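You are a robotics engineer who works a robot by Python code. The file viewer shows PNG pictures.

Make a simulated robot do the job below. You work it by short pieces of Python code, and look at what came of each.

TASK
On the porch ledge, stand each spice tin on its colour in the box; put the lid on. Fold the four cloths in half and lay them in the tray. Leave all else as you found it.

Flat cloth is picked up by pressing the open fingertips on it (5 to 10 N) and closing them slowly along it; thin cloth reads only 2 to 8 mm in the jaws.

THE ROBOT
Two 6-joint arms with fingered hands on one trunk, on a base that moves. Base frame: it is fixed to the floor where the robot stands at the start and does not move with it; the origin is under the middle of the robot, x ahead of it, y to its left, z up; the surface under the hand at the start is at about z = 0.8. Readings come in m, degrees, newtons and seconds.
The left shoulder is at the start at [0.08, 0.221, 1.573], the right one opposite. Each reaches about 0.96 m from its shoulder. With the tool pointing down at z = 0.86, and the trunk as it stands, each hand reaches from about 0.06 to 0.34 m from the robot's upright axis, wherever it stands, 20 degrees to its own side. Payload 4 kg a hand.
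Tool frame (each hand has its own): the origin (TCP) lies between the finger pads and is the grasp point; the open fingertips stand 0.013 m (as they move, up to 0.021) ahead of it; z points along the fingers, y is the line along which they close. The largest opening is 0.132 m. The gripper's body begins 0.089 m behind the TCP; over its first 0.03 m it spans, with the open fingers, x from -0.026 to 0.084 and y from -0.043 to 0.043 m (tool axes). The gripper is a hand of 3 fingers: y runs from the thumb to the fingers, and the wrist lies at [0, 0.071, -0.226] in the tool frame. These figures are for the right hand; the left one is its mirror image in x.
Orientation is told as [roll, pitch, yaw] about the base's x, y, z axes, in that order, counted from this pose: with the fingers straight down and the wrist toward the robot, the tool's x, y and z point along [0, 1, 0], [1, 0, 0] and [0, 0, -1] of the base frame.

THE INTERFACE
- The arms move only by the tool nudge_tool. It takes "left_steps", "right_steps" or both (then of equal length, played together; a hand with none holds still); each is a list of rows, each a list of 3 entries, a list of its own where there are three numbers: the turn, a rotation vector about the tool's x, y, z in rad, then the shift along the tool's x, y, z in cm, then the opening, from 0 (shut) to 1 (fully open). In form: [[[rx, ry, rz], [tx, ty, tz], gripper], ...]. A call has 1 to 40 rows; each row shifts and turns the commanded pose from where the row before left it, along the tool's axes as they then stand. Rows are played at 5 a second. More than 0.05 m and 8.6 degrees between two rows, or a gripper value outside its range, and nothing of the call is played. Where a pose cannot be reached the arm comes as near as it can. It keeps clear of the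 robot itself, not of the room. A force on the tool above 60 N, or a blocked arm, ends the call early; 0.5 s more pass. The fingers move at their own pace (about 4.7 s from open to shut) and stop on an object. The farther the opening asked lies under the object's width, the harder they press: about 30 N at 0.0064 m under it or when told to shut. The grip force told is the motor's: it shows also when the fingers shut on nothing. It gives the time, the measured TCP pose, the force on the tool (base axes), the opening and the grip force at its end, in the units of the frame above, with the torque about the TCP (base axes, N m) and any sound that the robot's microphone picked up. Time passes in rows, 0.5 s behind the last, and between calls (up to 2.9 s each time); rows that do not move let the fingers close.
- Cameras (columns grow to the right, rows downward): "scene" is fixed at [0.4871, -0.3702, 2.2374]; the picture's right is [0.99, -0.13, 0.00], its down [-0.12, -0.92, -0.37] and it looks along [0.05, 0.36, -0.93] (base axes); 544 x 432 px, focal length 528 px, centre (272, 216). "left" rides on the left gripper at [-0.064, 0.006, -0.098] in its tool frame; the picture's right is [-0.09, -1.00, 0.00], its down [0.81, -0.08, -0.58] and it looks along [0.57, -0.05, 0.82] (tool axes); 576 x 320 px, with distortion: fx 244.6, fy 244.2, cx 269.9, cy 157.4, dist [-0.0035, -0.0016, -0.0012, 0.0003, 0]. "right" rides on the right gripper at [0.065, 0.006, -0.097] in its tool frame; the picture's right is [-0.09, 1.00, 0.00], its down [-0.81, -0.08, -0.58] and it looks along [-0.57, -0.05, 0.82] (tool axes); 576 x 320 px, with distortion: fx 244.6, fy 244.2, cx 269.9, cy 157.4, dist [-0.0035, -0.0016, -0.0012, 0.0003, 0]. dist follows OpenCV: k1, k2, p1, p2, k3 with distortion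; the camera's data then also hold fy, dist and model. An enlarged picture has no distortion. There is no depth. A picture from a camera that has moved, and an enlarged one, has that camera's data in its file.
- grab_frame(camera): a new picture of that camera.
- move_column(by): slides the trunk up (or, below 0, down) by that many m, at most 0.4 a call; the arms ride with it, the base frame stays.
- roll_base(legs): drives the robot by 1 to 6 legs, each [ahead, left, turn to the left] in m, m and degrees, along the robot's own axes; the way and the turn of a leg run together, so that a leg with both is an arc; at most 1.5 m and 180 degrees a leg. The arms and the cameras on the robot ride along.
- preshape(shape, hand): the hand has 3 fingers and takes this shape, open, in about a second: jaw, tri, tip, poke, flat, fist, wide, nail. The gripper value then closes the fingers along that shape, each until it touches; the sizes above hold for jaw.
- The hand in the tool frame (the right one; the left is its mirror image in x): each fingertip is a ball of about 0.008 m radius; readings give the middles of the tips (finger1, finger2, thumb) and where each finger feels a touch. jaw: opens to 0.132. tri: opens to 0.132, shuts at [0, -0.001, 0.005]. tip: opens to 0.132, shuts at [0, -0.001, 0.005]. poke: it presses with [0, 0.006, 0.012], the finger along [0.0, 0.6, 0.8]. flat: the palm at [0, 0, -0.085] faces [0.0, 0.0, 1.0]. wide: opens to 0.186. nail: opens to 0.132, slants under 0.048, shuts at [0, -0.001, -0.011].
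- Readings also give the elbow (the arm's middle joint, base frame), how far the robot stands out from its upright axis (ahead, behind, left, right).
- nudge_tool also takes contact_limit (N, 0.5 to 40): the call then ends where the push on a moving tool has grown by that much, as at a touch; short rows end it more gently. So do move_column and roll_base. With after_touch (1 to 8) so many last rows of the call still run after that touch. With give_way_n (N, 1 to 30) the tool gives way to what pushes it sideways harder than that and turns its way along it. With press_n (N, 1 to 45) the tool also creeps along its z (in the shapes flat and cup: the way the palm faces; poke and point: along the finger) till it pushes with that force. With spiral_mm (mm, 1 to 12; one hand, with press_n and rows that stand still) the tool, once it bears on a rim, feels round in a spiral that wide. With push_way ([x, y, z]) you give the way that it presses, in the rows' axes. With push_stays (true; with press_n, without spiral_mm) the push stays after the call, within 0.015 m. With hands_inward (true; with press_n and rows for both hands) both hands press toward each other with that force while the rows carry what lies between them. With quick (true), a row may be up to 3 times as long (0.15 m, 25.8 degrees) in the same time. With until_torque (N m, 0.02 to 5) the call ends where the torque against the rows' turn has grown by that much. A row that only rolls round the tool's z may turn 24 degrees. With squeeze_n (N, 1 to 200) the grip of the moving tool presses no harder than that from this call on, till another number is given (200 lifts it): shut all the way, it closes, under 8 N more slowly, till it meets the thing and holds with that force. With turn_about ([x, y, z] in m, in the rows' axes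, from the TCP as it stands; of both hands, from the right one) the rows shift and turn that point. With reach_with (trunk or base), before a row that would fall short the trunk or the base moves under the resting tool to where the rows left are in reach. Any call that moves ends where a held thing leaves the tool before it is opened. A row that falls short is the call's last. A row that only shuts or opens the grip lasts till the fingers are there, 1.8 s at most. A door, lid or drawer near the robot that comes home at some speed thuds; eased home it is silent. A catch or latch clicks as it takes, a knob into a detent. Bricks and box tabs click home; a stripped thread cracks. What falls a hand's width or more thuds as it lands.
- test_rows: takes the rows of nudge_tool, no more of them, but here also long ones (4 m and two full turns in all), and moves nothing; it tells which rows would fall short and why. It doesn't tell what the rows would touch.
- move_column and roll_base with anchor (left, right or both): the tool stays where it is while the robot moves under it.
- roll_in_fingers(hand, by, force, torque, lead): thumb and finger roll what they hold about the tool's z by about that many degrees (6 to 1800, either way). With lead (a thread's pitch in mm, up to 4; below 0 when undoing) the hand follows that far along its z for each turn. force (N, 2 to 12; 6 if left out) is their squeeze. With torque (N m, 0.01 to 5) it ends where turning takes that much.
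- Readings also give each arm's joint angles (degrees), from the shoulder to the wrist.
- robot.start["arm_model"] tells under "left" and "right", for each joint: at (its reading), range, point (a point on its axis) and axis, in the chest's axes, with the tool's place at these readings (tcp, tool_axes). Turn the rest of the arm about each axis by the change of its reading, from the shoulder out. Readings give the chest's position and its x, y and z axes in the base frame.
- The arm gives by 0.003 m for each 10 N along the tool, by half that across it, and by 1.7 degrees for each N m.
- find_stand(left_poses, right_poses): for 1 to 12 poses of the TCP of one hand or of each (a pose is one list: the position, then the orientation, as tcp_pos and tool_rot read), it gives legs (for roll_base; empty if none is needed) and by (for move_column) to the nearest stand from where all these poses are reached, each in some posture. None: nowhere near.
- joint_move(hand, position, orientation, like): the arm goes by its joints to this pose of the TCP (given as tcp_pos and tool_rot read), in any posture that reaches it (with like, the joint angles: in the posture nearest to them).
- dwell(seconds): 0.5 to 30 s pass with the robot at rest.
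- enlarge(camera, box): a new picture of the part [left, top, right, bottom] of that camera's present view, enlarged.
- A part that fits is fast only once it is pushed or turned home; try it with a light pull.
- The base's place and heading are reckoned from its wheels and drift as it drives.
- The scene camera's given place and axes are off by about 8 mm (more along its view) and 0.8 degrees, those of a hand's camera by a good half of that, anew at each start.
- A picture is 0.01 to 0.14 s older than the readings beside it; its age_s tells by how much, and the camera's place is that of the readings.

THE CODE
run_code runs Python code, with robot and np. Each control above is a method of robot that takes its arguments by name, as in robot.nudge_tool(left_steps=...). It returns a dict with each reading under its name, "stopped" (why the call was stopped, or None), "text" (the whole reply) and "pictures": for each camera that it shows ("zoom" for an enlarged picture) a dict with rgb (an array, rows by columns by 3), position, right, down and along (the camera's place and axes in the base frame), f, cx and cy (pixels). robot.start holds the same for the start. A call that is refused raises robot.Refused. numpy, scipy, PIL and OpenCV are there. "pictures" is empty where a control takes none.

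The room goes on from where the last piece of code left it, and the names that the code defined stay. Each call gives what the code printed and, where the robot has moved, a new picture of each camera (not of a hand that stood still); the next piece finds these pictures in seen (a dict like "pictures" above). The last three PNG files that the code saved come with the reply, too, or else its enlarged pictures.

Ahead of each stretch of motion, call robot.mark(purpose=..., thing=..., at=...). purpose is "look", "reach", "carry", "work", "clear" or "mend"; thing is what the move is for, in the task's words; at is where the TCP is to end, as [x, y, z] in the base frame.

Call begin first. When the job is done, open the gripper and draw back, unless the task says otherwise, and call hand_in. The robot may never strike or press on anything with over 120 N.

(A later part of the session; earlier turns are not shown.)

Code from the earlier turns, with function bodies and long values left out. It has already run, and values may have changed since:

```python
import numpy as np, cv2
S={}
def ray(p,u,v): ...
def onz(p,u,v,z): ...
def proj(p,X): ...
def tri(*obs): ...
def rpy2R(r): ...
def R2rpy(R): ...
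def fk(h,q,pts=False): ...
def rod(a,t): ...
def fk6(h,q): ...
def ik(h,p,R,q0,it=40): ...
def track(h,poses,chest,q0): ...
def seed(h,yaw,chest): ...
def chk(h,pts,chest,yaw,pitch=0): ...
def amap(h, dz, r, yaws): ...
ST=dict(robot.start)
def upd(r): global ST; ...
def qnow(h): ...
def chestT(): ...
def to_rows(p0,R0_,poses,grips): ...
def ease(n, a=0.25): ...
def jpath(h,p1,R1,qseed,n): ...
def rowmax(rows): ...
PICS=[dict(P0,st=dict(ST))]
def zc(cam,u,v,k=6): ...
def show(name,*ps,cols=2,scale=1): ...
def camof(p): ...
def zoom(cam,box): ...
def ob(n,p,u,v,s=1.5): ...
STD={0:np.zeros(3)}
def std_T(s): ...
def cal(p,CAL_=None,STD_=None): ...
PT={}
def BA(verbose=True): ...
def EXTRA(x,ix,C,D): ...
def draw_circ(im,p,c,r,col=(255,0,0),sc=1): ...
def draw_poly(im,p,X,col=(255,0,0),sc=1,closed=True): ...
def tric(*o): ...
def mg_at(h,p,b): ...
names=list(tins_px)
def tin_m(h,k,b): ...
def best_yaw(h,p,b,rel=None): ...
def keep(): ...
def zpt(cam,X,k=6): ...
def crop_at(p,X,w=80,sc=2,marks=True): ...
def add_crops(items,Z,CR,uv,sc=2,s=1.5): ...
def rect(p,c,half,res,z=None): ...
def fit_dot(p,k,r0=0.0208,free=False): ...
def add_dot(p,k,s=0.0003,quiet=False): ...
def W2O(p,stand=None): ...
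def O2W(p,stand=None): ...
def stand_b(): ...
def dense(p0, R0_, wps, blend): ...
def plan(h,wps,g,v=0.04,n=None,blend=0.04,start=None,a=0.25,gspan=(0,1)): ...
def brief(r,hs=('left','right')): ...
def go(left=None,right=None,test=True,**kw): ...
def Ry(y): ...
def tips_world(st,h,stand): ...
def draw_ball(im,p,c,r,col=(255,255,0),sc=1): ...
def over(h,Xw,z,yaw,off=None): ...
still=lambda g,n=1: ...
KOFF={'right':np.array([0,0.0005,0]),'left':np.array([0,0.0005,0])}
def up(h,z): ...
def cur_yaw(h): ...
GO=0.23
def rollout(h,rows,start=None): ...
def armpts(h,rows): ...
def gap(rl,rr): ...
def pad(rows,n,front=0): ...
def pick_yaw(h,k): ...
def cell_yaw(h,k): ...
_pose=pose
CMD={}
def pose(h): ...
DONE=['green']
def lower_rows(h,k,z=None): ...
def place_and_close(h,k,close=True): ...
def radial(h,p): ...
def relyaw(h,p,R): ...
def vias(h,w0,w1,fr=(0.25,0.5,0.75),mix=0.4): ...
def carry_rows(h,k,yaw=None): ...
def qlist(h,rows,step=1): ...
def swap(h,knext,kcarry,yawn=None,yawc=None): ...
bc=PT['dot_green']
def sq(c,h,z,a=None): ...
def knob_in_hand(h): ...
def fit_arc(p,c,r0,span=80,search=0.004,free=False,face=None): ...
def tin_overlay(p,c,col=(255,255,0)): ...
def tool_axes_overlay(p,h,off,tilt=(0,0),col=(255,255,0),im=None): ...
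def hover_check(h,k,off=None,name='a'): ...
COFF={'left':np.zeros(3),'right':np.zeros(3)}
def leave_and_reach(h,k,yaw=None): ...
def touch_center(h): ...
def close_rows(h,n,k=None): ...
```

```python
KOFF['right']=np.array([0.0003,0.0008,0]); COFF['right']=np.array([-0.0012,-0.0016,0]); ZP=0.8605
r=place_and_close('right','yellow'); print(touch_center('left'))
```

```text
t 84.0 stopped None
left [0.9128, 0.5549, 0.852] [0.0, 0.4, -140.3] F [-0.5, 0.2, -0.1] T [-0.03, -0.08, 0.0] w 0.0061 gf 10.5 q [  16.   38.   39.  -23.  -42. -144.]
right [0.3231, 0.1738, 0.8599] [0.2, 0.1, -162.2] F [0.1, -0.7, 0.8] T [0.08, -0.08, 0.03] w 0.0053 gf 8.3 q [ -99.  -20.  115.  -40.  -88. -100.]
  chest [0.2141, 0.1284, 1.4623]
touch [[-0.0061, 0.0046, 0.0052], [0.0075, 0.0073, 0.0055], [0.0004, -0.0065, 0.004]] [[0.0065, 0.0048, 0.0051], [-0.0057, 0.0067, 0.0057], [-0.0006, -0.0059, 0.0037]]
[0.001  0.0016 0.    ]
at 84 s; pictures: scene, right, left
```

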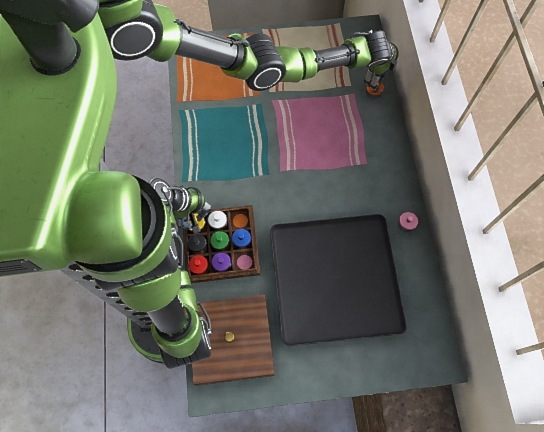

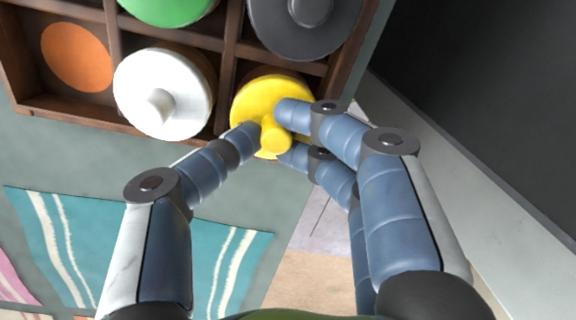

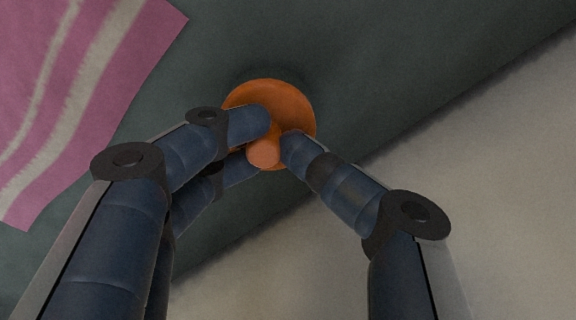

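```python
DONE.append('yellow'); KOFF['left']=np.array([0.0008,0.0005,0]); KOFF['right']=np.zeros(3)
r=swap('right','pink','orange',yawn=168)
```

```text
29 (np.float64(4.071060144975403), np.float64(4.358786031772375)) (np.float64(4.043541571007033), np.float64(4.574515544325567)) (np.float64(0.181), 16, np.float64(17.9), np.float64(9.3))
t 91.2 stopped None
left [0.446, 0.1764, 0.8932] [0.0, -0.1, -167.9] F [-0.2, 0.0, -0.4] T [-0.02, -0.03, 0.02] w 0.0053 gf 11.7 q [ -66.  -27.  125.  -39.  -88. -104.]
right [0.9184, 0.1056, 0.854] [-0.2, 0.3, 168.3] F [-0.6, -0.2, 0.1] T [0.02, -0.08, 0.03] w 0.03 gf 0.1 q [ -21.   40.   36.  -30.  -44. -132.]
  chest [0.2141, 0.1283, 1.4623]
at 91 s; pictures: scene, right, left
```

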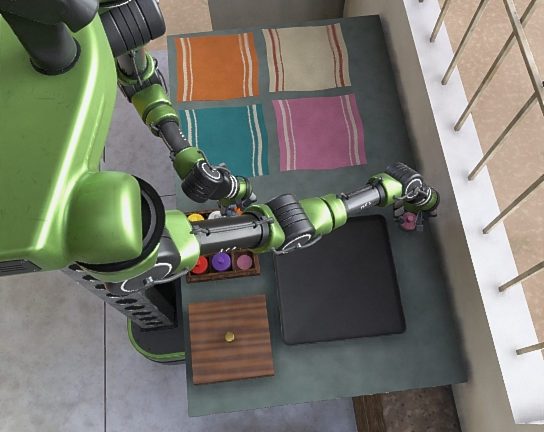

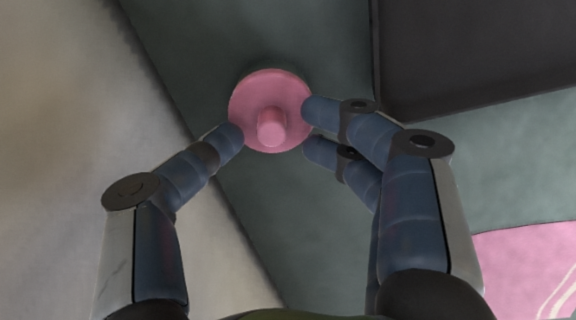

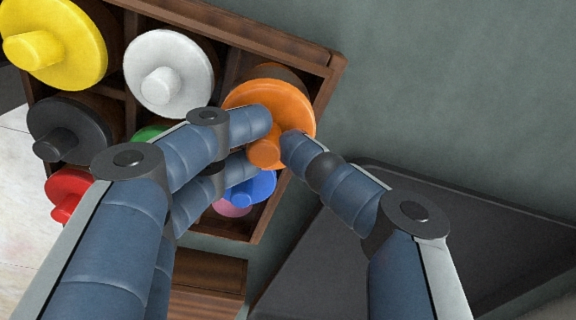

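```python
o_=hover_check('left','orange')
```

```text
pink [-1.1  0.2  0. ] 47
mean [-1.0773  0.1992  0.    ] (array([ 0.0009, -0.0006]), array([ 0.0006, -0.0126])) [[-0.0069, 0.0055, 0.0053], [0.0073, 0.0072, 0.0049], [-0.0009, -0.0064, 0.0041]]
at 91 s; pictures: a.png
```

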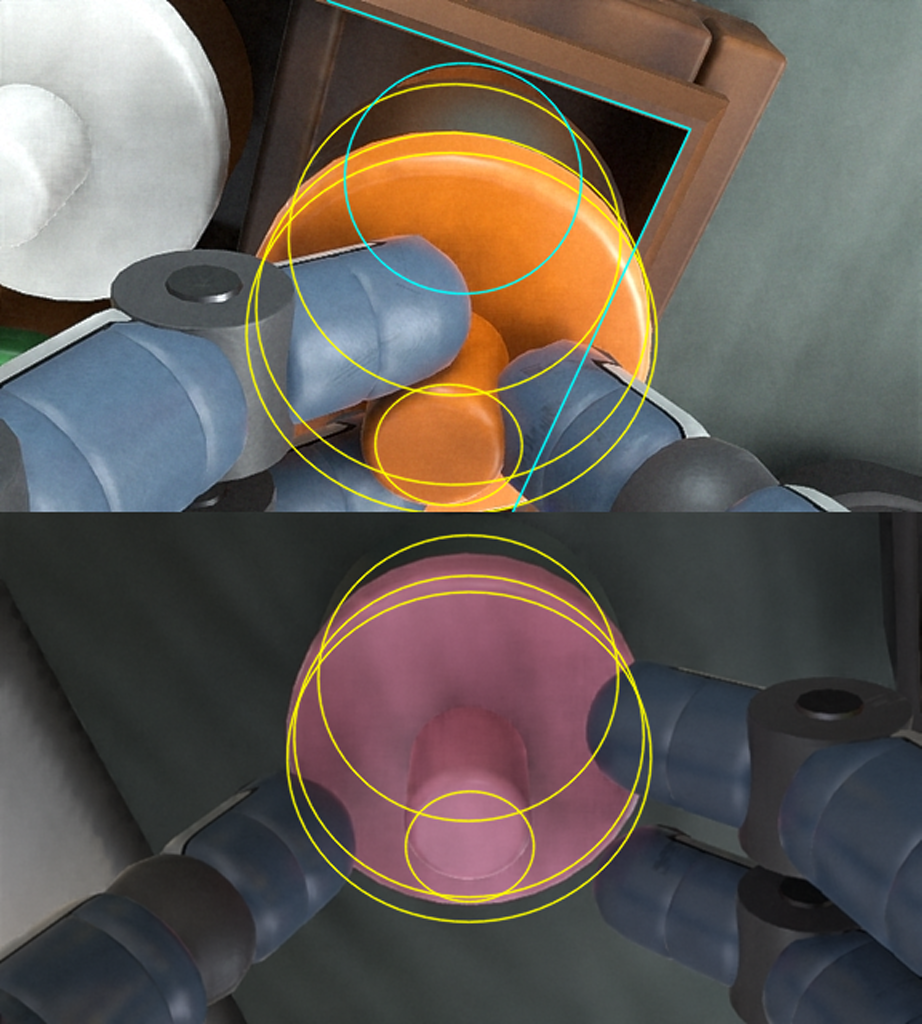

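```python
KOFF['left']=np.array([0.0005,-0.0005,0]); COFF['left']=np.array([-0.0013,-0.0002,0]); ZP=0.861
def close_rows(h,n,k=None):
    return [[[0,0,0],[0.24,0,0.25],GO]]+still(0,n-1)
r=place_and_close('left','orange'); print(touch_center('right'))
```

```text
t 93.4 stopped None
left [0.4466, 0.1737, 0.861] [0.1, 0.0, -167.9] F [1.3, 1.5, 3.4] T [-0.05, 0.02, 0.01] w 0.0053 gf 11.9 q [ -66.  -27.  119.  -39.  -84. -101.]
right [0.9183, 0.1033, 0.8517] [-0.2, 0.3, 168.3] F [-0.5, 0.0, -0.1] T [-0.02, -0.11, 0.0] w 0.0061 gf 8.6 q [ -21.   40.   35.  -30.  -44. -132.]
  chest [0.2141, 0.1285, 1.4624]
touch [[0.0054, 0.006, 0.0048], [-0.0058, 0.0069, 0.0048], [-0.0006, -0.0051, 0.0045]] [[-0.006, 0.0048, 0.0057], [0.0071, 0.0059, 0.0045], [0.0001, -0.005, 0.0038]]
[0.0002 0.002  0.    ]
at 93 s; pictures: scene, right, left
```

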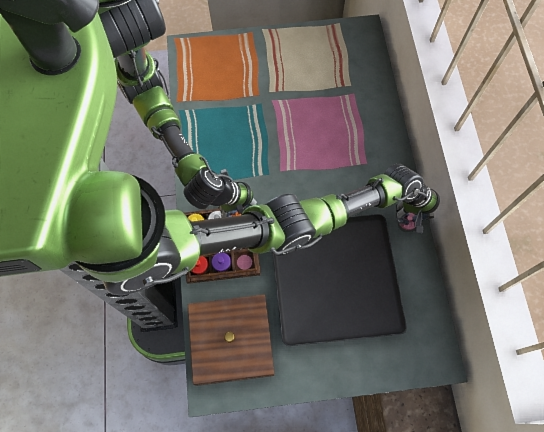

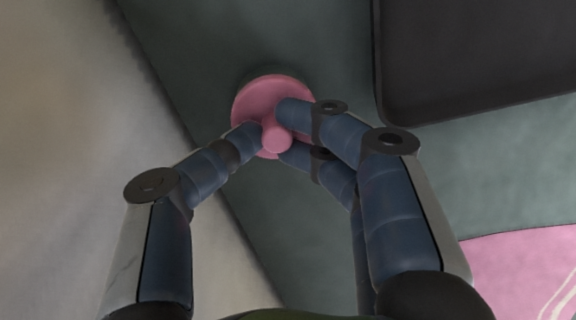

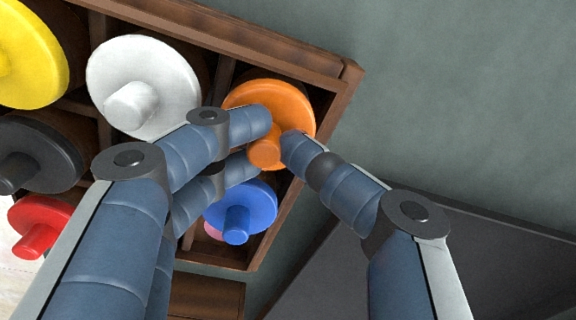

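```python
DONE.append('orange'); KOFF['right']=np.array([0.0002,0.001,0]); COFF['right']=np.array([-0.001,-0.001,0])
ra=still(GO,1)+plan('left',[up('left',0.93),(np.array([0.54,0.34,0.96]),Ry(-155))],GO,v=0.04,blend=0.04)
rb=carry_rows('right','pink',158)
for extra in range(8):
    n=max(len(ra),len(rb))+extra; A=pad(ra,n); Bq=pad(rb,n,front=n-len(rb)); g=gap(A,Bq)
    if g[0]>0.18: break
print(n,g,rowmax(A),rowmax(Bq)); assert g[0]>0.17
robot.mark(purpose='carry',thing='pink spice tin',at=list(W2O(PT['dot_pink'])[:2])+[ZP])
r=go(left=A,right=Bq); CMD.clear()
```

```text
18 (np.float64(0.211), 11, np.float64(10.2), np.float64(17.2)) (np.float64(3.2630482576829003), np.float64(2.1817833914935747)) (np.float64(4.013606750466466), np.float64(1.6024037263969904))
t 98.7 stopped None
left [0.5408, 0.3389, 0.9593] [-0.1, 0.1, -155.4] F [0.1, -0.4, -0.3] T [0.04, 0.0, 0.02] w 0.0304 gf 0.0 q [ -12.  -29.  137.  -23.  -75. -144.]
right [0.4459, 0.0484, 0.892] [0.1, -0.1, 157.9] F [-0.2, 0.0, -0.9] T [-0.03, -0.03, 0.01] w 0.0061 gf 8.2 q [-62. -30. 126. -40. -91. -98.]
  chest [0.2117, 0.1273, 1.4623]
at 99 s; pictures: scene, right, left
```

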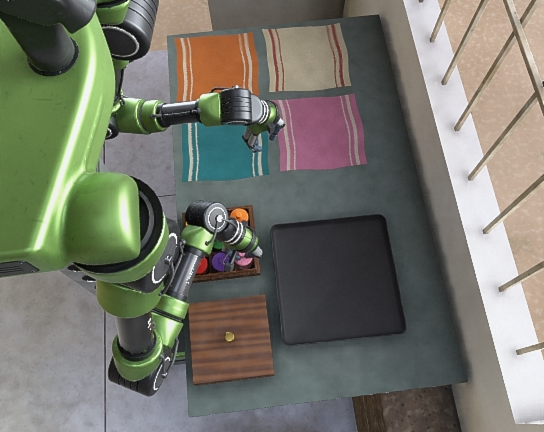

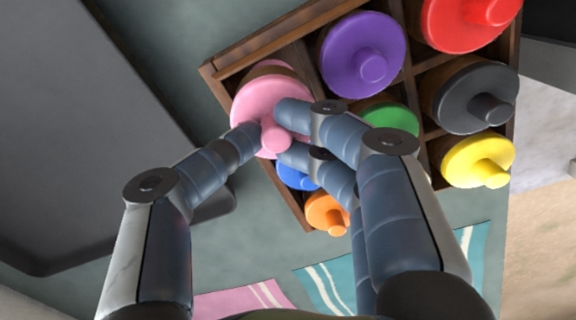

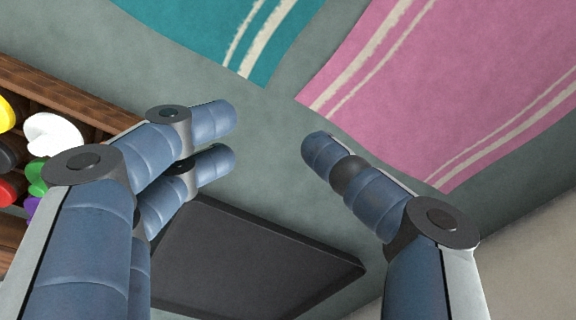

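```python
Pk=keep(); z=zc('right',270,100,2.2); a=tool_axes_overlay(z,'right',KOFF['right']+[0,0,-0.0005])
draw_circ(a,z,PT['dot_pink']+COFF['right'],0.021,(0,255,255)); draw_poly(a,z,sq(bc+COFF['right'],0.0893,0.831),(0,255,255))
show('a',a,scale=2)
```

```text
at 99 s; pictures: a.png
```

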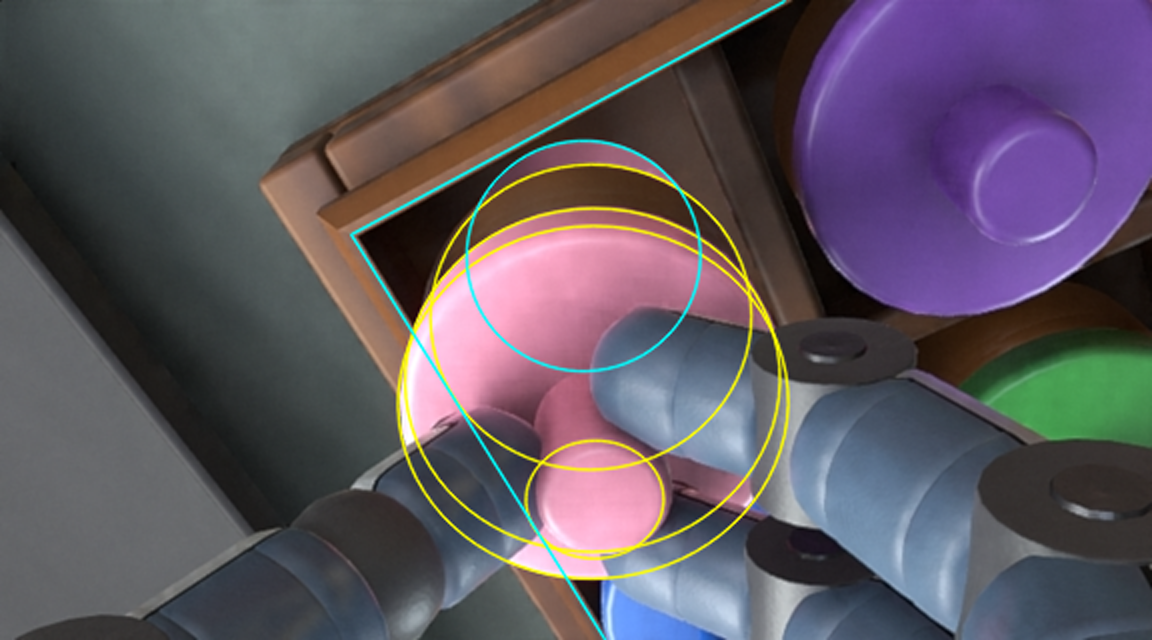

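```python
KOFF['right']=np.array([0.0002,0.0005,0]); COFF['right']=np.array([-0.0012,-0.0006,0]); ZP=0.861
r=place_and_close('right','pink',close=False)
LK=PT['lidknob_']; print(LK)
for yaw in (80,90,100,110):
    w0=up('right',0.93); w1=over('right',LK,0.93,yaw,np.zeros(3)); w2=over('right',LK,0.872,yaw,np.zeros(3)); w3=over('right',LK,0.95,yaw,np.zeros(3))
    rows=plan('right',[w0]+vias('right',w0,w1,mix=1)+[w1,w2,w3],0.3,v=0.04,blend=[.03,.1,.1,.1,.02,0])
    print(yaw,len(rows),armpts('right',rows)[1],robot.test_rows(right_steps=rows)['text'].split('\n')[0])
```

```text
t 100.6 stopped None
right [0.4473, 0.0493, 0.8606] [0.1, -0.1, 157.9] F [0.1, -0.6, 1.6] T [-0.02, -0.1, 0.03] w 0.0053 gf 12.6 q [-62. -29. 121. -40. -87. -96.]
  chest [0.2117, 0.1273, 1.4624]
touch None [[0.0078, 0.0054, 0.0048], [-0.0049, 0.0052, 0.005], [-0.0002, -0.0062, 0.0044]]
[ 0.3884 -0.1584  0.8747]
80 21 5.349411268136663 every row is in reach
90 19 4.588058644838071 every row is in reach
100 17 3.900675819562764 every row is in reach
110 16 3.311334588040637 every row is in reach
at 101 s; pictures: scene, right
```

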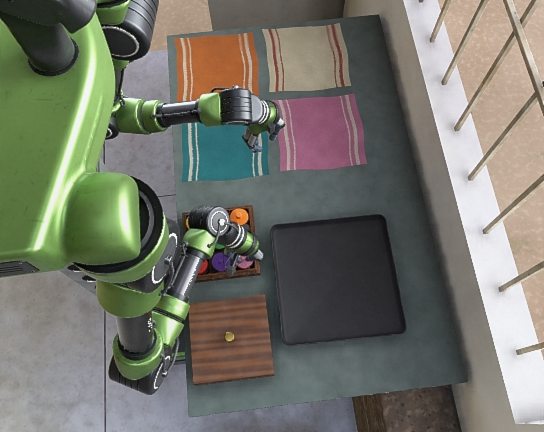

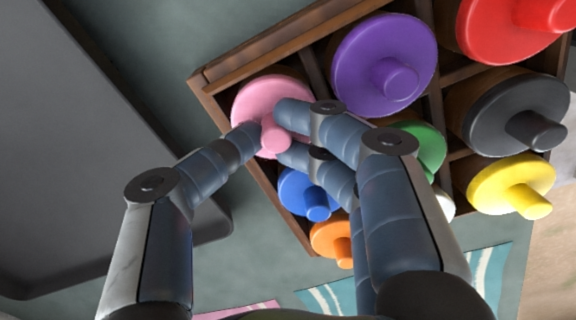

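```python
DONE.append('pink')
w0=up('right',0.925); w1=over('right',LK,0.925,90,np.zeros(3)); w2=over('right',LK,0.905,90,np.zeros(3))
rows=still(GO,1)+plan('right',[w0]+vias('right',w0,w1,mix=1)+[w1,w2],(GO,0.32),v=0.036,blend=[.03,.1,.1,.1,.02],gspan=(0.3,0.9))
print(len(rows),rowmax(rows))
robot.mark(purpose='reach',thing='lid',at=list(W2O(LK)[:2])+[0.871])
r=go(right=rows); CMD.clear()
```

```text
18 (np.float64(2.4615678569817443), np.float64(6.140030595058148))
t 105.7 stopped None
right [0.3885, -0.16, 0.905] [-0.3, 0.0, 90.1] F [-0.4, -0.2, 0.3] T [0.02, -0.05, 0.01] w 0.0395 gf 0.1 q [ -2. -46. 135. -40. -90. -87.]
  chest [0.2109, 0.1274, 1.4623]
at 106 s; pictures: scene, right
```

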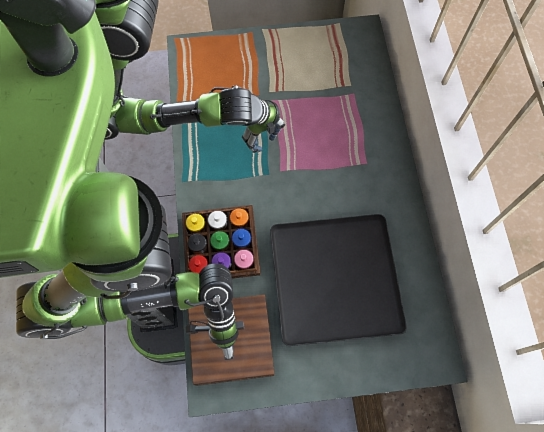

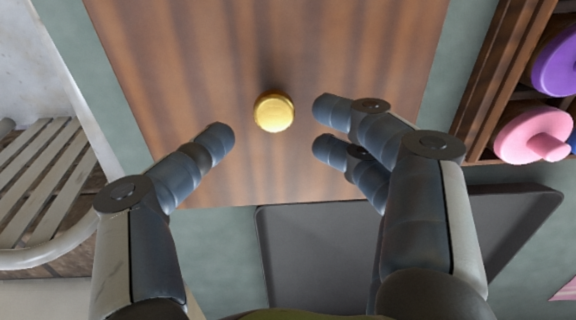

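```python
PL=keep()
zbx=zoom('scene',[172,202,272,284]); a=zbx['rgb'].copy()
for k in names: draw_circ(a,zbx,PT['dot_'+k]+[0,0,0.031],0.0256,(255,255,0)); draw_circ(a,zbx,PT['dot_'+k]+[0,0,0.051],0.008,(255,255,0))
show('a',zbx['rgb'],a,scale=1.3)
L5=S['lid5']; LC=np.array([onz(cal(L5),u/2-.25,v/2-.25,PT['lid_a'][2]) for u,v in [(198,831),(913,741),(829,41),(154,124)]])
print(LC,LC.mean(0),[np.linalg.norm(LC[i]-LC[i-1]) for i in range(4)])
e=(LC[1]-LC[0])+(LC[2]-LC[3]); e2=(LC[3]-LC[0])+(LC[2]-LC[1]); la=(np.arctan2(e[1],e[0])+np.arctan2(-e2[0],e2[1]))/2
D=np.array([PT['dot_'+k] for k in names]); bc=D.mean(0)
ex=sum(PT['dot_'+a_]-PT['dot_'+b_] for a_,b_ in (('blue','black'),('pink','red'),('orange','yellow'))); ey=sum(PT['dot_'+a_]-PT['dot_'+b_] for a_,b_ in (('yellow','red'),('white','purple'),('orange','pink')))
ba=(np.arctan2(ex[1],ex[0])+np.arctan2(-ey[0],ey[1]))/2
print('lid angle',np.degrees(la),'box',bc,np.degrees(ba))
im=cv2.resize(PL['right']['rgb'],None,fx=2,fy=2,interpolation=cv2.INTER_CUBIC); draw_poly(im,PL['right'],LC,(255,255,0),sc=2); draw_circ(im,PL['right'],LK,0.0113,(0,255,255),sc=2)
draw_poly(im,PL['right'],sq(bc,0.0893,0.831),(0,255,255),sc=2)
show('b',im)
side=[p for p in PICS if 'left' in p and abs(p['st']['left_tcp_pos'][0]-0.3861)<0.002][0]['left']
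im=cv2.resize(side['rgb'][270:320,300:360],None,fx=8,fy=8,interpolation=cv2.INTER_CUBIC)
z=zc('right',274,110,5); b=z['rgb'].copy(); draw_circ(b,z,LK,0.0113,(0,255,255))
show('c',im,b)
```

```text
[[ 0.2868 -0.2588  0.8523]
 [ 0.4899 -0.2596  0.8523]
 [ 0.4901 -0.0568  0.8523]
 [ 0.2878 -0.0565  0.8523]] [ 0.3886 -0.1579  0.8523] [np.float64(0.20224296280580734), np.float64(0.2031046803740061), np.float64(0.20276656062286433), np.float64(0.20226415803414877)]
lid angle -0.16683144679047174 box [0.385  0.1144 0.8092] -0.508158739344624
at 106 s; pictures: a.png, b.png, c.png
```

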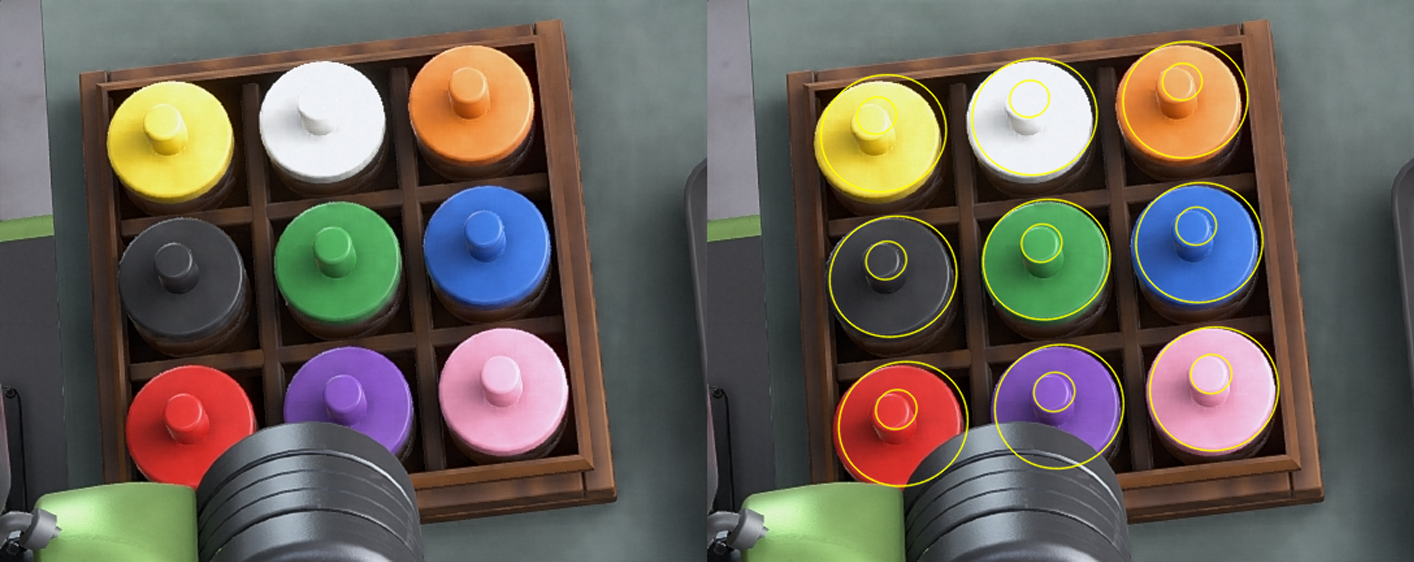

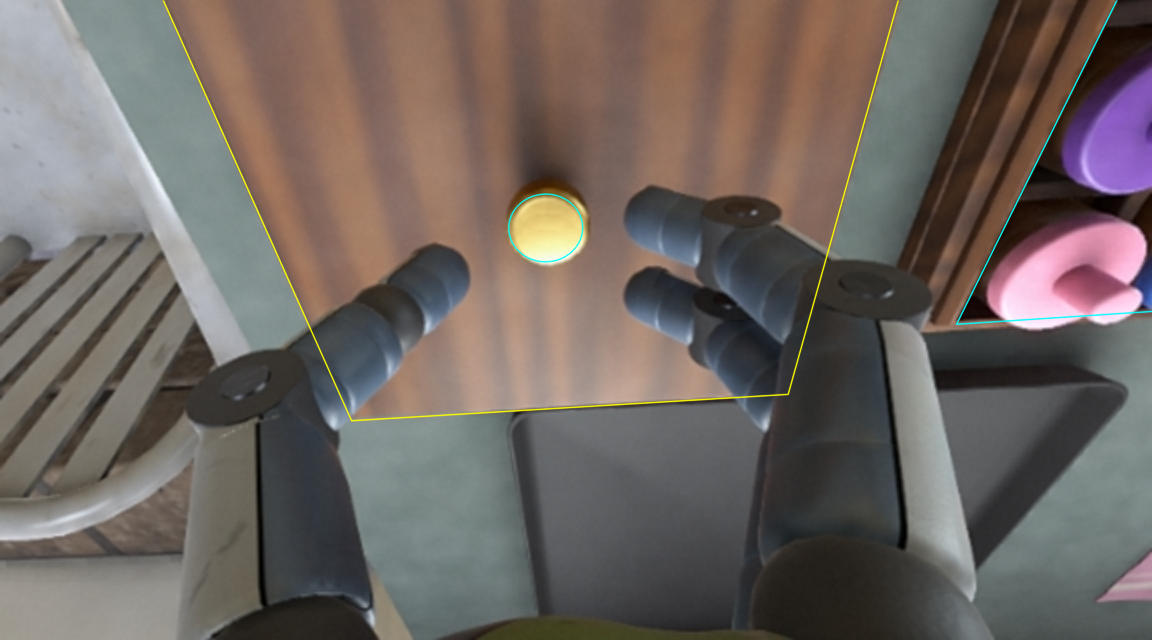

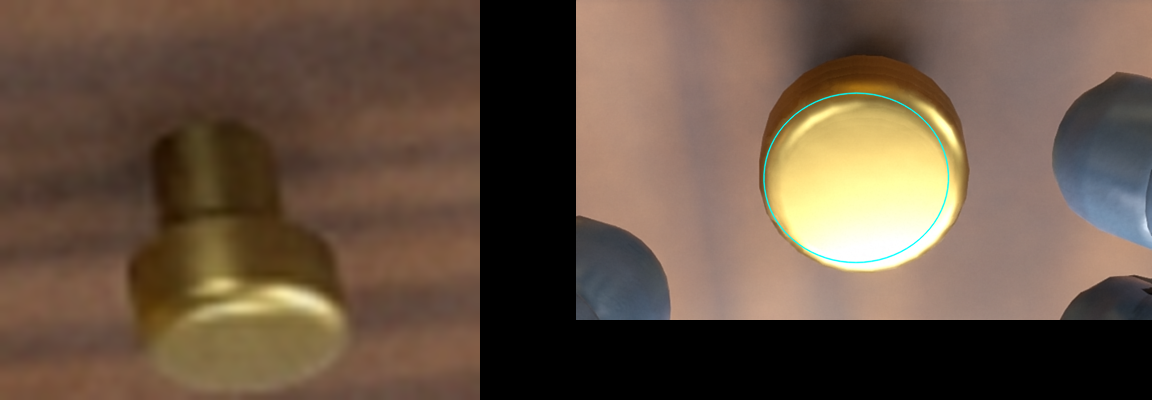

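```python
def box_shift(pnew,pref=None,z=0.826):
    pref=pref or S['box6']; c=np.r_[bc[:2],z]; res=0.0004
    A,g=rect(pref,c,0.115,res); Bq,_=rect(pnew,c,0.115,res)
    X,Y=np.meshgrid(g,-g); m=np.maximum(abs(X),abs(Y)); mask=((m>0.091)&(m<0.108)&~((Y<0)&(X<0.04))&~((Y>0)&(Y<0.098)&(abs(X)<0.09))).astype(np.uint8)
    f=lambda im: cv2.GaussianBlur(cv2.cvtColor(im,cv2.COLOR_RGB2LAB)[...,1].astype(np.float32)*2+0.5*cv2.cvtColor(im,cv2.COLOR_RGB2GRAY),(0,0),1.2)
    cc,W=cv2.findTransformECC(f(A),f(Bq),np.eye(2,3,dtype=np.float32),cv2.MOTION_EUCLIDEAN,(3,200,1e-7),mask,1)
    n=(len(g)-1)/2; d=W@[n,n,1]-[n,n]; return np.array([d[0]*res,-d[1]*res]),-np.arctan2(W[1,0],W[0,0]),cc
d,da,cc=box_shift(zbx); print(d*1000,np.degrees(da),cc)
BOXC=bc+[d[0],d[1],0]; BOXA=ba+da; print(BOXC,np.degrees(BOXA))
LKc=np.r_[LC.mean(0)[:2],LK[2]]
tgt=over('right',LKc,0.8695,90,np.array([0,0.001,0]))
rows=plan('right',[tgt],0.32,n=4)+still(0,3)
r=go(right=rows,squeeze_n=30); print(r.get('right_touch'),r['right_fingertips'])
```

```text
Traceback (most recent call last):
  File "code65", line 9, in <module>
    d,da,cc=box_shift(zbx); print(d*1000,np.degrees(da),cc)
            ~~~~~~~~~^^^^^
  File "code65", line 7, in box_shift
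    cc,W=cv2.findTransformECC(f(A),f(Bq),np.eye(2,3,dtype=np.float32),cv2.MOTION_EUCLIDEAN,(3,200,1e-7),mask,1)
         ~~~~~~~~~~~~~~~~~~~~^^^^^^^^^^^^^^^^^^^^^^^^^^^^^^^^^^^^^^^^^^^^^^^^^^^^^^^^^^^^^^^^^^^^^^^^^^^^^^^^^^
cv2.error: OpenCV(4.12.0) /io/opencv/modules/video/src/ecc.cpp:393: error: (-210:Unsupported format or combination of formats) Images must have 8uC1 or 32fC1 type in function 'findTransformECC'
at 106 s; pictures: none, as the robot has not moved
```

```python
def box_shift(pnew,pref=None,z=0.826):
    pref=pref or S['box6']; c=np.r_[bc[:2],z]; res=0.0004
    A,g=rect(pref,c,0.115,res); Bq,_=rect(pnew,c,0.115,res)
    X,Y=np.meshgrid(g,-g); m=np.maximum(abs(X),abs(Y)); mask=((m>0.091)&(m<0.108)&~((Y<0)&(X<0.04))&~((Y>0)&(Y<0.098)&(abs(X)<0.09))).astype(np.uint8)
    f=lambda im: cv2.GaussianBlur((cv2.cvtColor(im,cv2.COLOR_RGB2LAB)[...,1].astype(float)*2+0.5*cv2.cvtColor(im,cv2.COLOR_RGB2GRAY)).astype(np.float32),(0,0),1.2)
    cc,W=cv2.findTransformECC(f(A),f(Bq),np.eye(2,3,dtype=np.float32),cv2.MOTION_EUCLIDEAN,(3,200,1e-7),mask,1)
    n=(len(g)-1)/2; d=W@[n,n,1]-[n,n]; return np.array([d[0]*res,-d[1]*res]),-np.arctan2(W[1,0],W[0,0]),cc
d,da,cc=box_shift(zbx); print(d*1000,np.degrees(da),cc)
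BOXC=bc+[d[0],d[1],0]; BOXA=ba+da; print(BOXC,np.degrees(BOXA))
LKc=np.r_[LC.mean(0)[:2],LK[2]]
tgt=over('right',LKc,0.8695,90,np.array([0,0.001,0]))
rows=plan('right',[tgt],0.32,n=4)+still(0,3)
r=go(right=rows,squeeze_n=30); print(r.get('right_touch'),r['right_fingertips'])
```

```text
[-1.3296 -0.5587] 0.08544346 0.9337128719163793
[0.3837 0.1138 0.8092] -0.42271527396294617
t 109.6 stopped None
right [0.3894, -0.1613, 0.8691] [0.2, 0.0, 90.1] F [-0.4, 0.0, 0.0] T [-0.03, -0.06, 0.03] w 0.0144 gf 29.9 q [ -1. -45. 129. -40. -86. -85.]
  chest [0.2111, 0.1271, 1.4623]
[[0.0094, 0.014, 0.0051], [-0.0089, 0.0127, 0.0011], [-0.0013, -0.0101, 0.0029]] [[0.0115, 0.0149, 0.0054], [-0.0124, 0.0143, 0.0037], [0.0001, -0.013, 0.0022]]
at 110 s; pictures: scene, right
```

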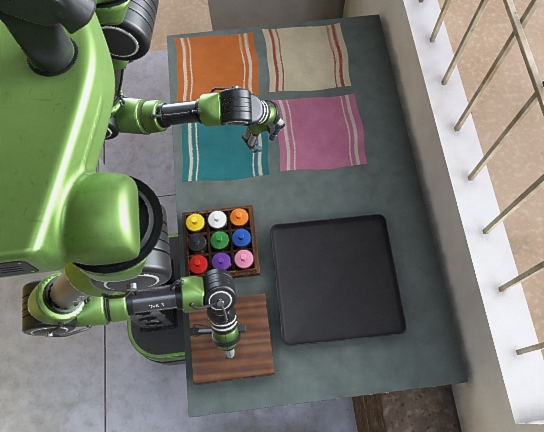

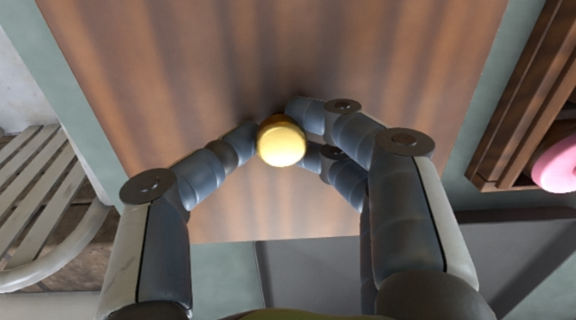

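```python
p,R=pose('right'); tgt=np.array([0.2127+0.254,0.1262-0.326,0.947])
rows=plan('right',[(np.r_[p[:2],0.93],Ry(90)),(tgt,Ry(90))],0,v=0.022,blend=0.03)
robot.mark(purpose='carry',thing='lid',at=list(W2O(BOXC)[:2])+[0.89])
r=go(right=rows); print(r.get('right_touch'),r['right_fingertips'])
```

```text
t 112.5 stopped None
right [0.4666, -0.1997, 0.9477] [0.2, 0.0, 89.6] F [-0.4, -0.2, -4.2] T [-0.03, -0.08, 0.0] w 0.0148 gf 30.0 q [  12.  -31.  136.  -39.  -95. -108.]
  chest [0.2117, 0.1271, 1.4623]
[[0.0075, 0.0143, 0.0068], [-0.0095, 0.0121, 0.0002], [-0.0008, -0.0091, 0.0023]] [[0.0115, 0.0149, 0.0054], [-0.0119, 0.0132, 0.0032], [0.0001, -0.013, 0.0022]]
at 113 s; pictures: scene, right
```

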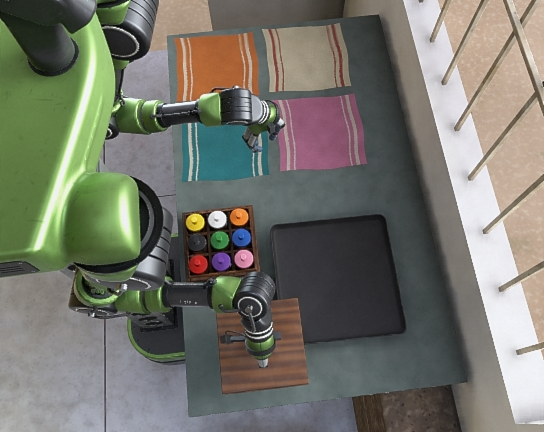

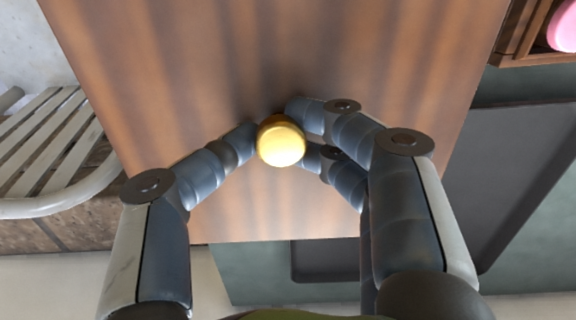

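```python
PLH=keep()
r=upd(robot.roll_base(legs=[[-0.083,0.312,0]])); brief(r); print(r['robot x, y, heading'])
STAND=2; STD[2]=STD[1].copy()
```

```text
t 114.9 stopped None
left [0.458, 0.6524, 0.9597] [-0.2, 0.1, -155.4] F [-0.5, 0.0, -0.6] T [-0.02, -0.12, 0.0] w 0.0304 gf 0.0 q [ -12.  -29.  137.  -23.  -75. -144.]
right [0.3841, 0.1136, 0.9463] [0.1, -0.1, 89.6] F [-0.8, 0.3, -4.1] T [-0.11, -0.1, 0.01] w 0.0144 gf 29.4 q [  12.  -31.  136.  -39.  -94. -108.]
  chest [0.1289, 0.4394, 1.4623]
[0.1254, 0.4436, -0.1]
at 115 s; pictures: scene, right, left
```

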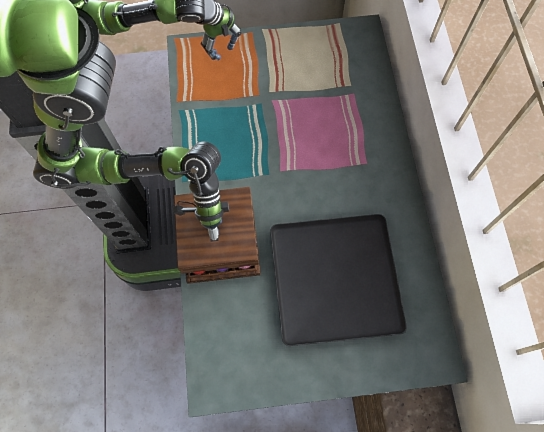

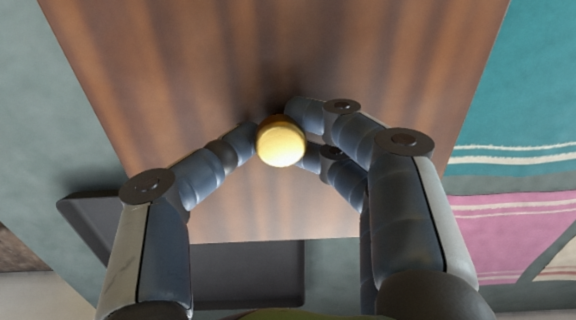

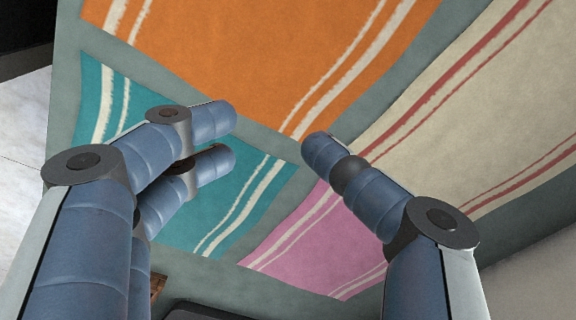

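```python
PL2=keep()
def lid_view(c,a,ztop,name='a'):
    z=zoom('scene',[168,182,272,286]); im=cv2.resize(z['rgb'],None,fx=2,fy=2,interpolation=cv2.INTER_CUBIC); raw=im.copy()
    draw_poly(im,z,sq(c,0.1013,ztop,a),(255,255,0),sc=2); draw_poly(im,z,sq(c,0.1013,ztop-0.051,a)[:2],(255,255,0),sc=2,closed=False)
    draw_poly(im,z,sq(BOXC,0.1013,0.822,BOXA)[:2],(0,255,255),sc=2,closed=False)
    show(name,im); return z
ztop=0.8523+_pose('right')[0][2]-0.8691
zl=lid_view(BOXC,BOXA,ztop)
show('b',zl,scale=2)
```

```text
at 115 s; pictures: a.png, b.png
```

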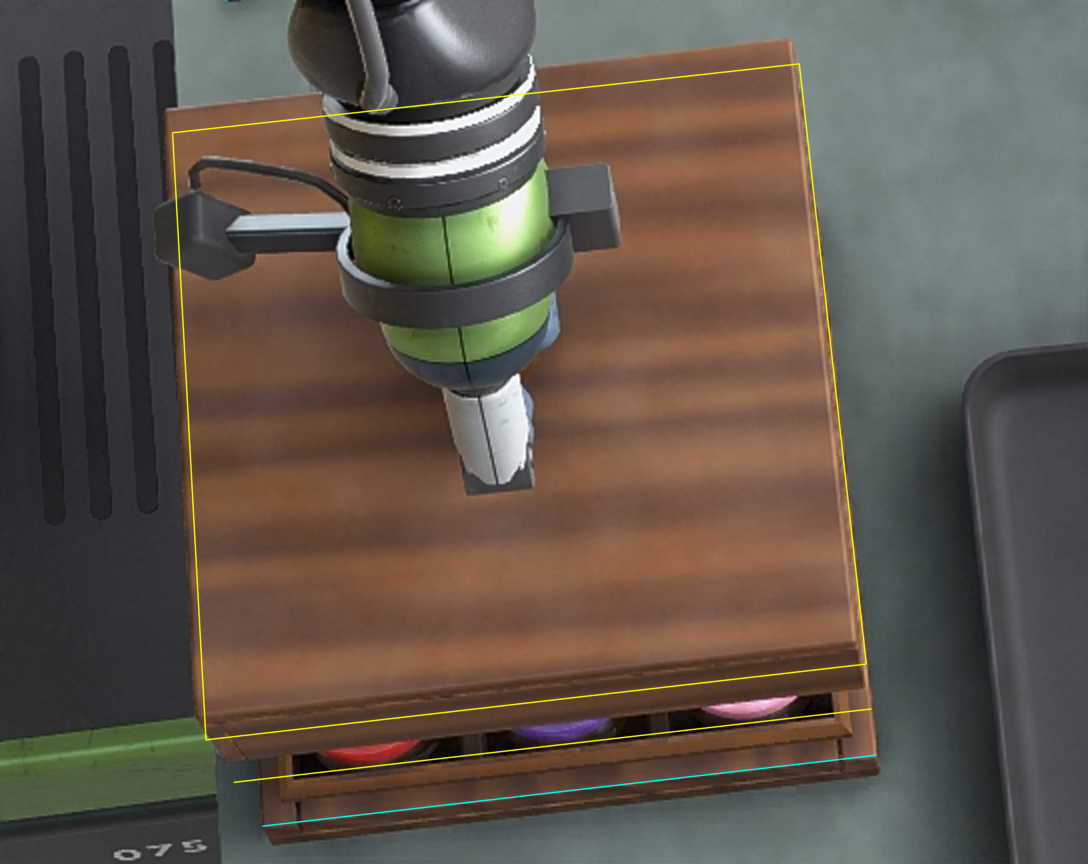

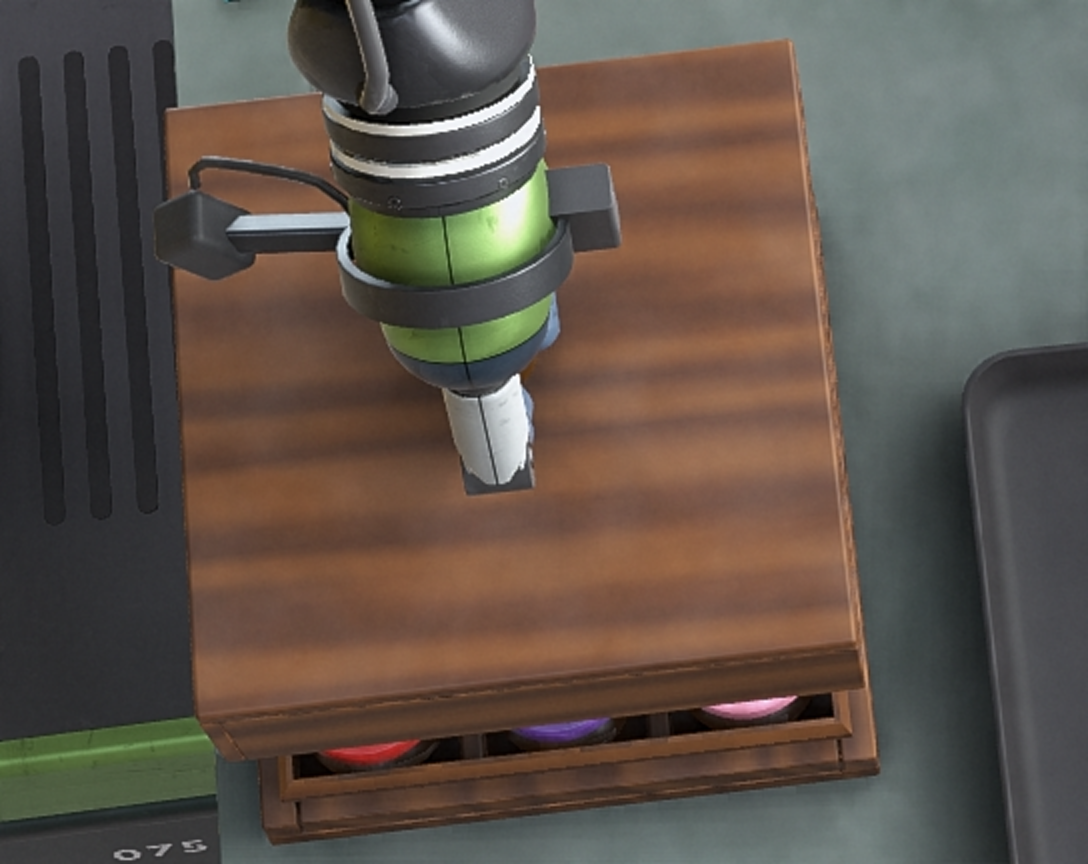

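```python
def lid_fit(z,uv,ztop):
    C=np.array([onz(cal(z),u/2-.25,v/2-.25,ztop) for u,v in uv]) # BL,BR,TR,TL
    e=(C[1]-C[0])+(C[2]-C[3]); e2=(C[3]-C[0])+(C[2]-C[1]); a=(np.arctan2(e[1],e[0])+np.arctan2(-e2[0],e2[1]))/2
    print('sides',[round(np.linalg.norm(C[i]-C[i-1]),4) for i in range(4)],'off mm',((C.mean(0)-BOXC)[:2]*1000).round(1),'deg',round(np.degrees(a-BOXA),2))
    return C.mean(0),a
c,a=lid_fit(zl,[(197,716),(857,641),(792,39),(166,109)],ztop)
p,R=pose('right'); dxy=(BOXC-c)[:2]; yaw=cur_yaw('right')+np.degrees(BOXA-a)
w=[(np.r_[p[:2]+dxy,0.938],Ry(yaw)),(np.r_[p[:2]+dxy,0.9035],Ry(yaw))]
r=go(right=plan('right',w,0,n=7,blend=0.003),contact_limit=5)
```

```text
sides [np.float64(0.2033), np.float64(0.2029), np.float64(0.204), np.float64(0.2028)] off mm [-1.7  8.1] deg -0.07
right hand would fall short: row 2, 3, 4, 5, 6 (row 2: the arm would meet the robot's body; short by 0.004 m and 0.0 degrees; the last pose is in reach with the trunk moved by -0.1 m; with reach_with the robot looks for a place from which the rows are in reach)
right fingertips at the last pose, as now bent (base frame): [[0.374, 0.123, 0.899], [0.398, 0.12, 0.9], [0.386, 0.093, 0.901]]
Traceback (most recent call last):
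  File "code70", line 10, in <module>
    r=go(right=plan('right',w,0,n=7,blend=0.003),contact_limit=5)
  File "code22", line 55, in go
    if 'every row is in reach' not in t: print(t); raise RuntimeError('not in reach')
                                                   ^^^^^^^^^^^^^^^^^^^^^^^^^^^^^^^^^^
RuntimeError: not in reach
at 115 s; pictures: scene
```

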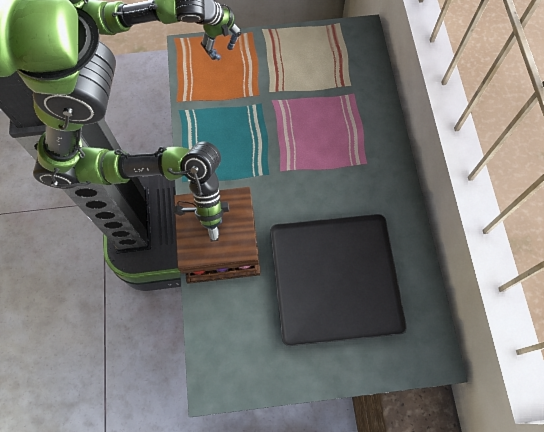

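```python
ztop=0.8523+_pose('right')[0][2]-0.8691
zl=lid_view(BOXC,BOXA,ztop); show('b',zl,scale=2)
```

```text
at 115 s; pictures: a.png, b.png
```

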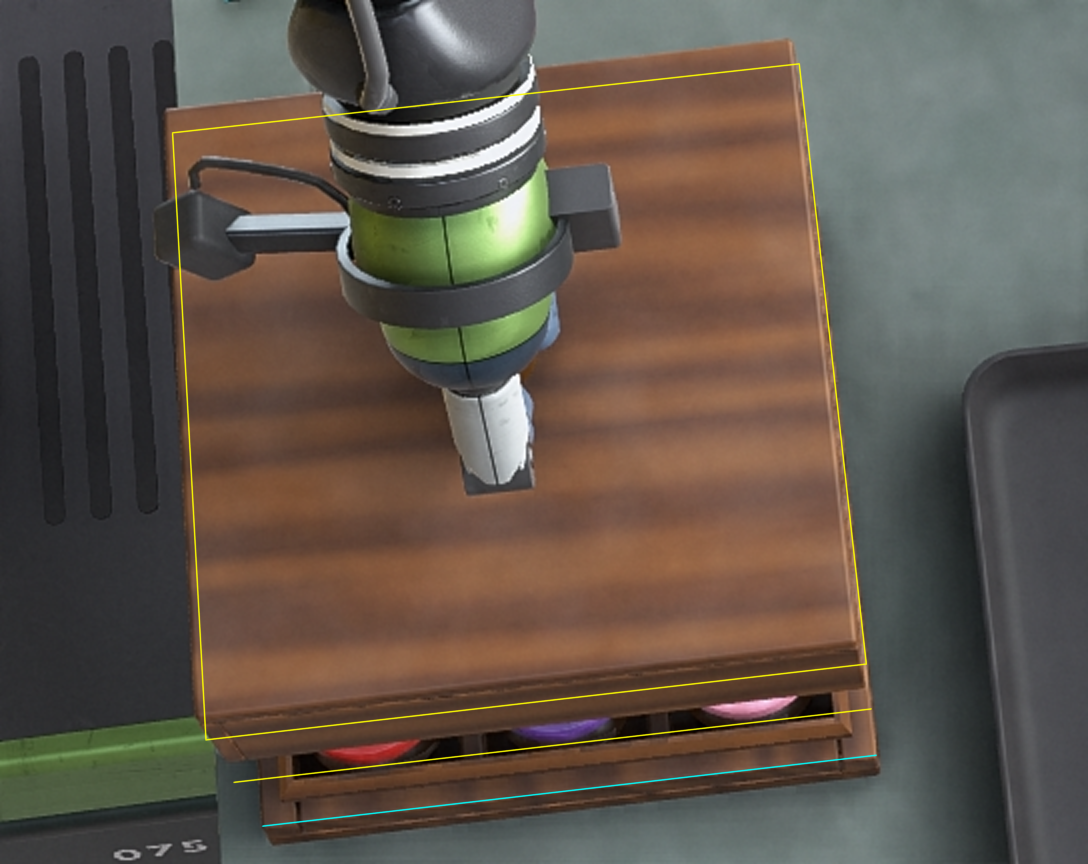

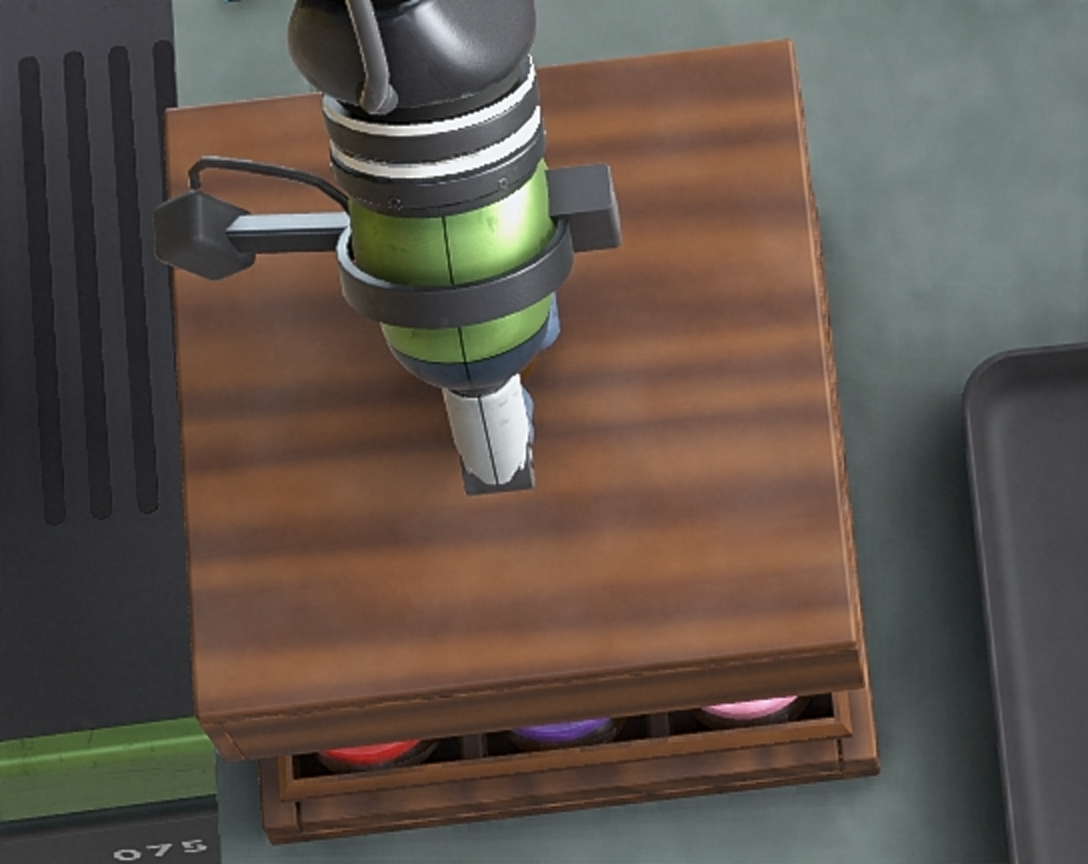

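```python
p,R=pose('right')
for sh in ((0,0.015),(0,0.025),(0.015,0.015),(0.02,0.0)):
    w=[(np.r_[p[:2]+dxy+sh,0.938],Ry(yaw)),(np.r_[p[:2]+dxy+sh,0.883],Ry(yaw))]
    print(sh,robot.test_rows(right_steps=plan('right',w,0,n=7,blend=0.003))['text'].split('\n')[0])
print(ST['right_elbow'])
```

```text
(0, 0.015) every row is in reach
(0, 0.025) every row is in reach
(0.015, 0.015) every row is in reach
(0.02, 0.0) every row is in reach
[0.051, 0.255, 1.122]
at 115 s; pictures: scene
```

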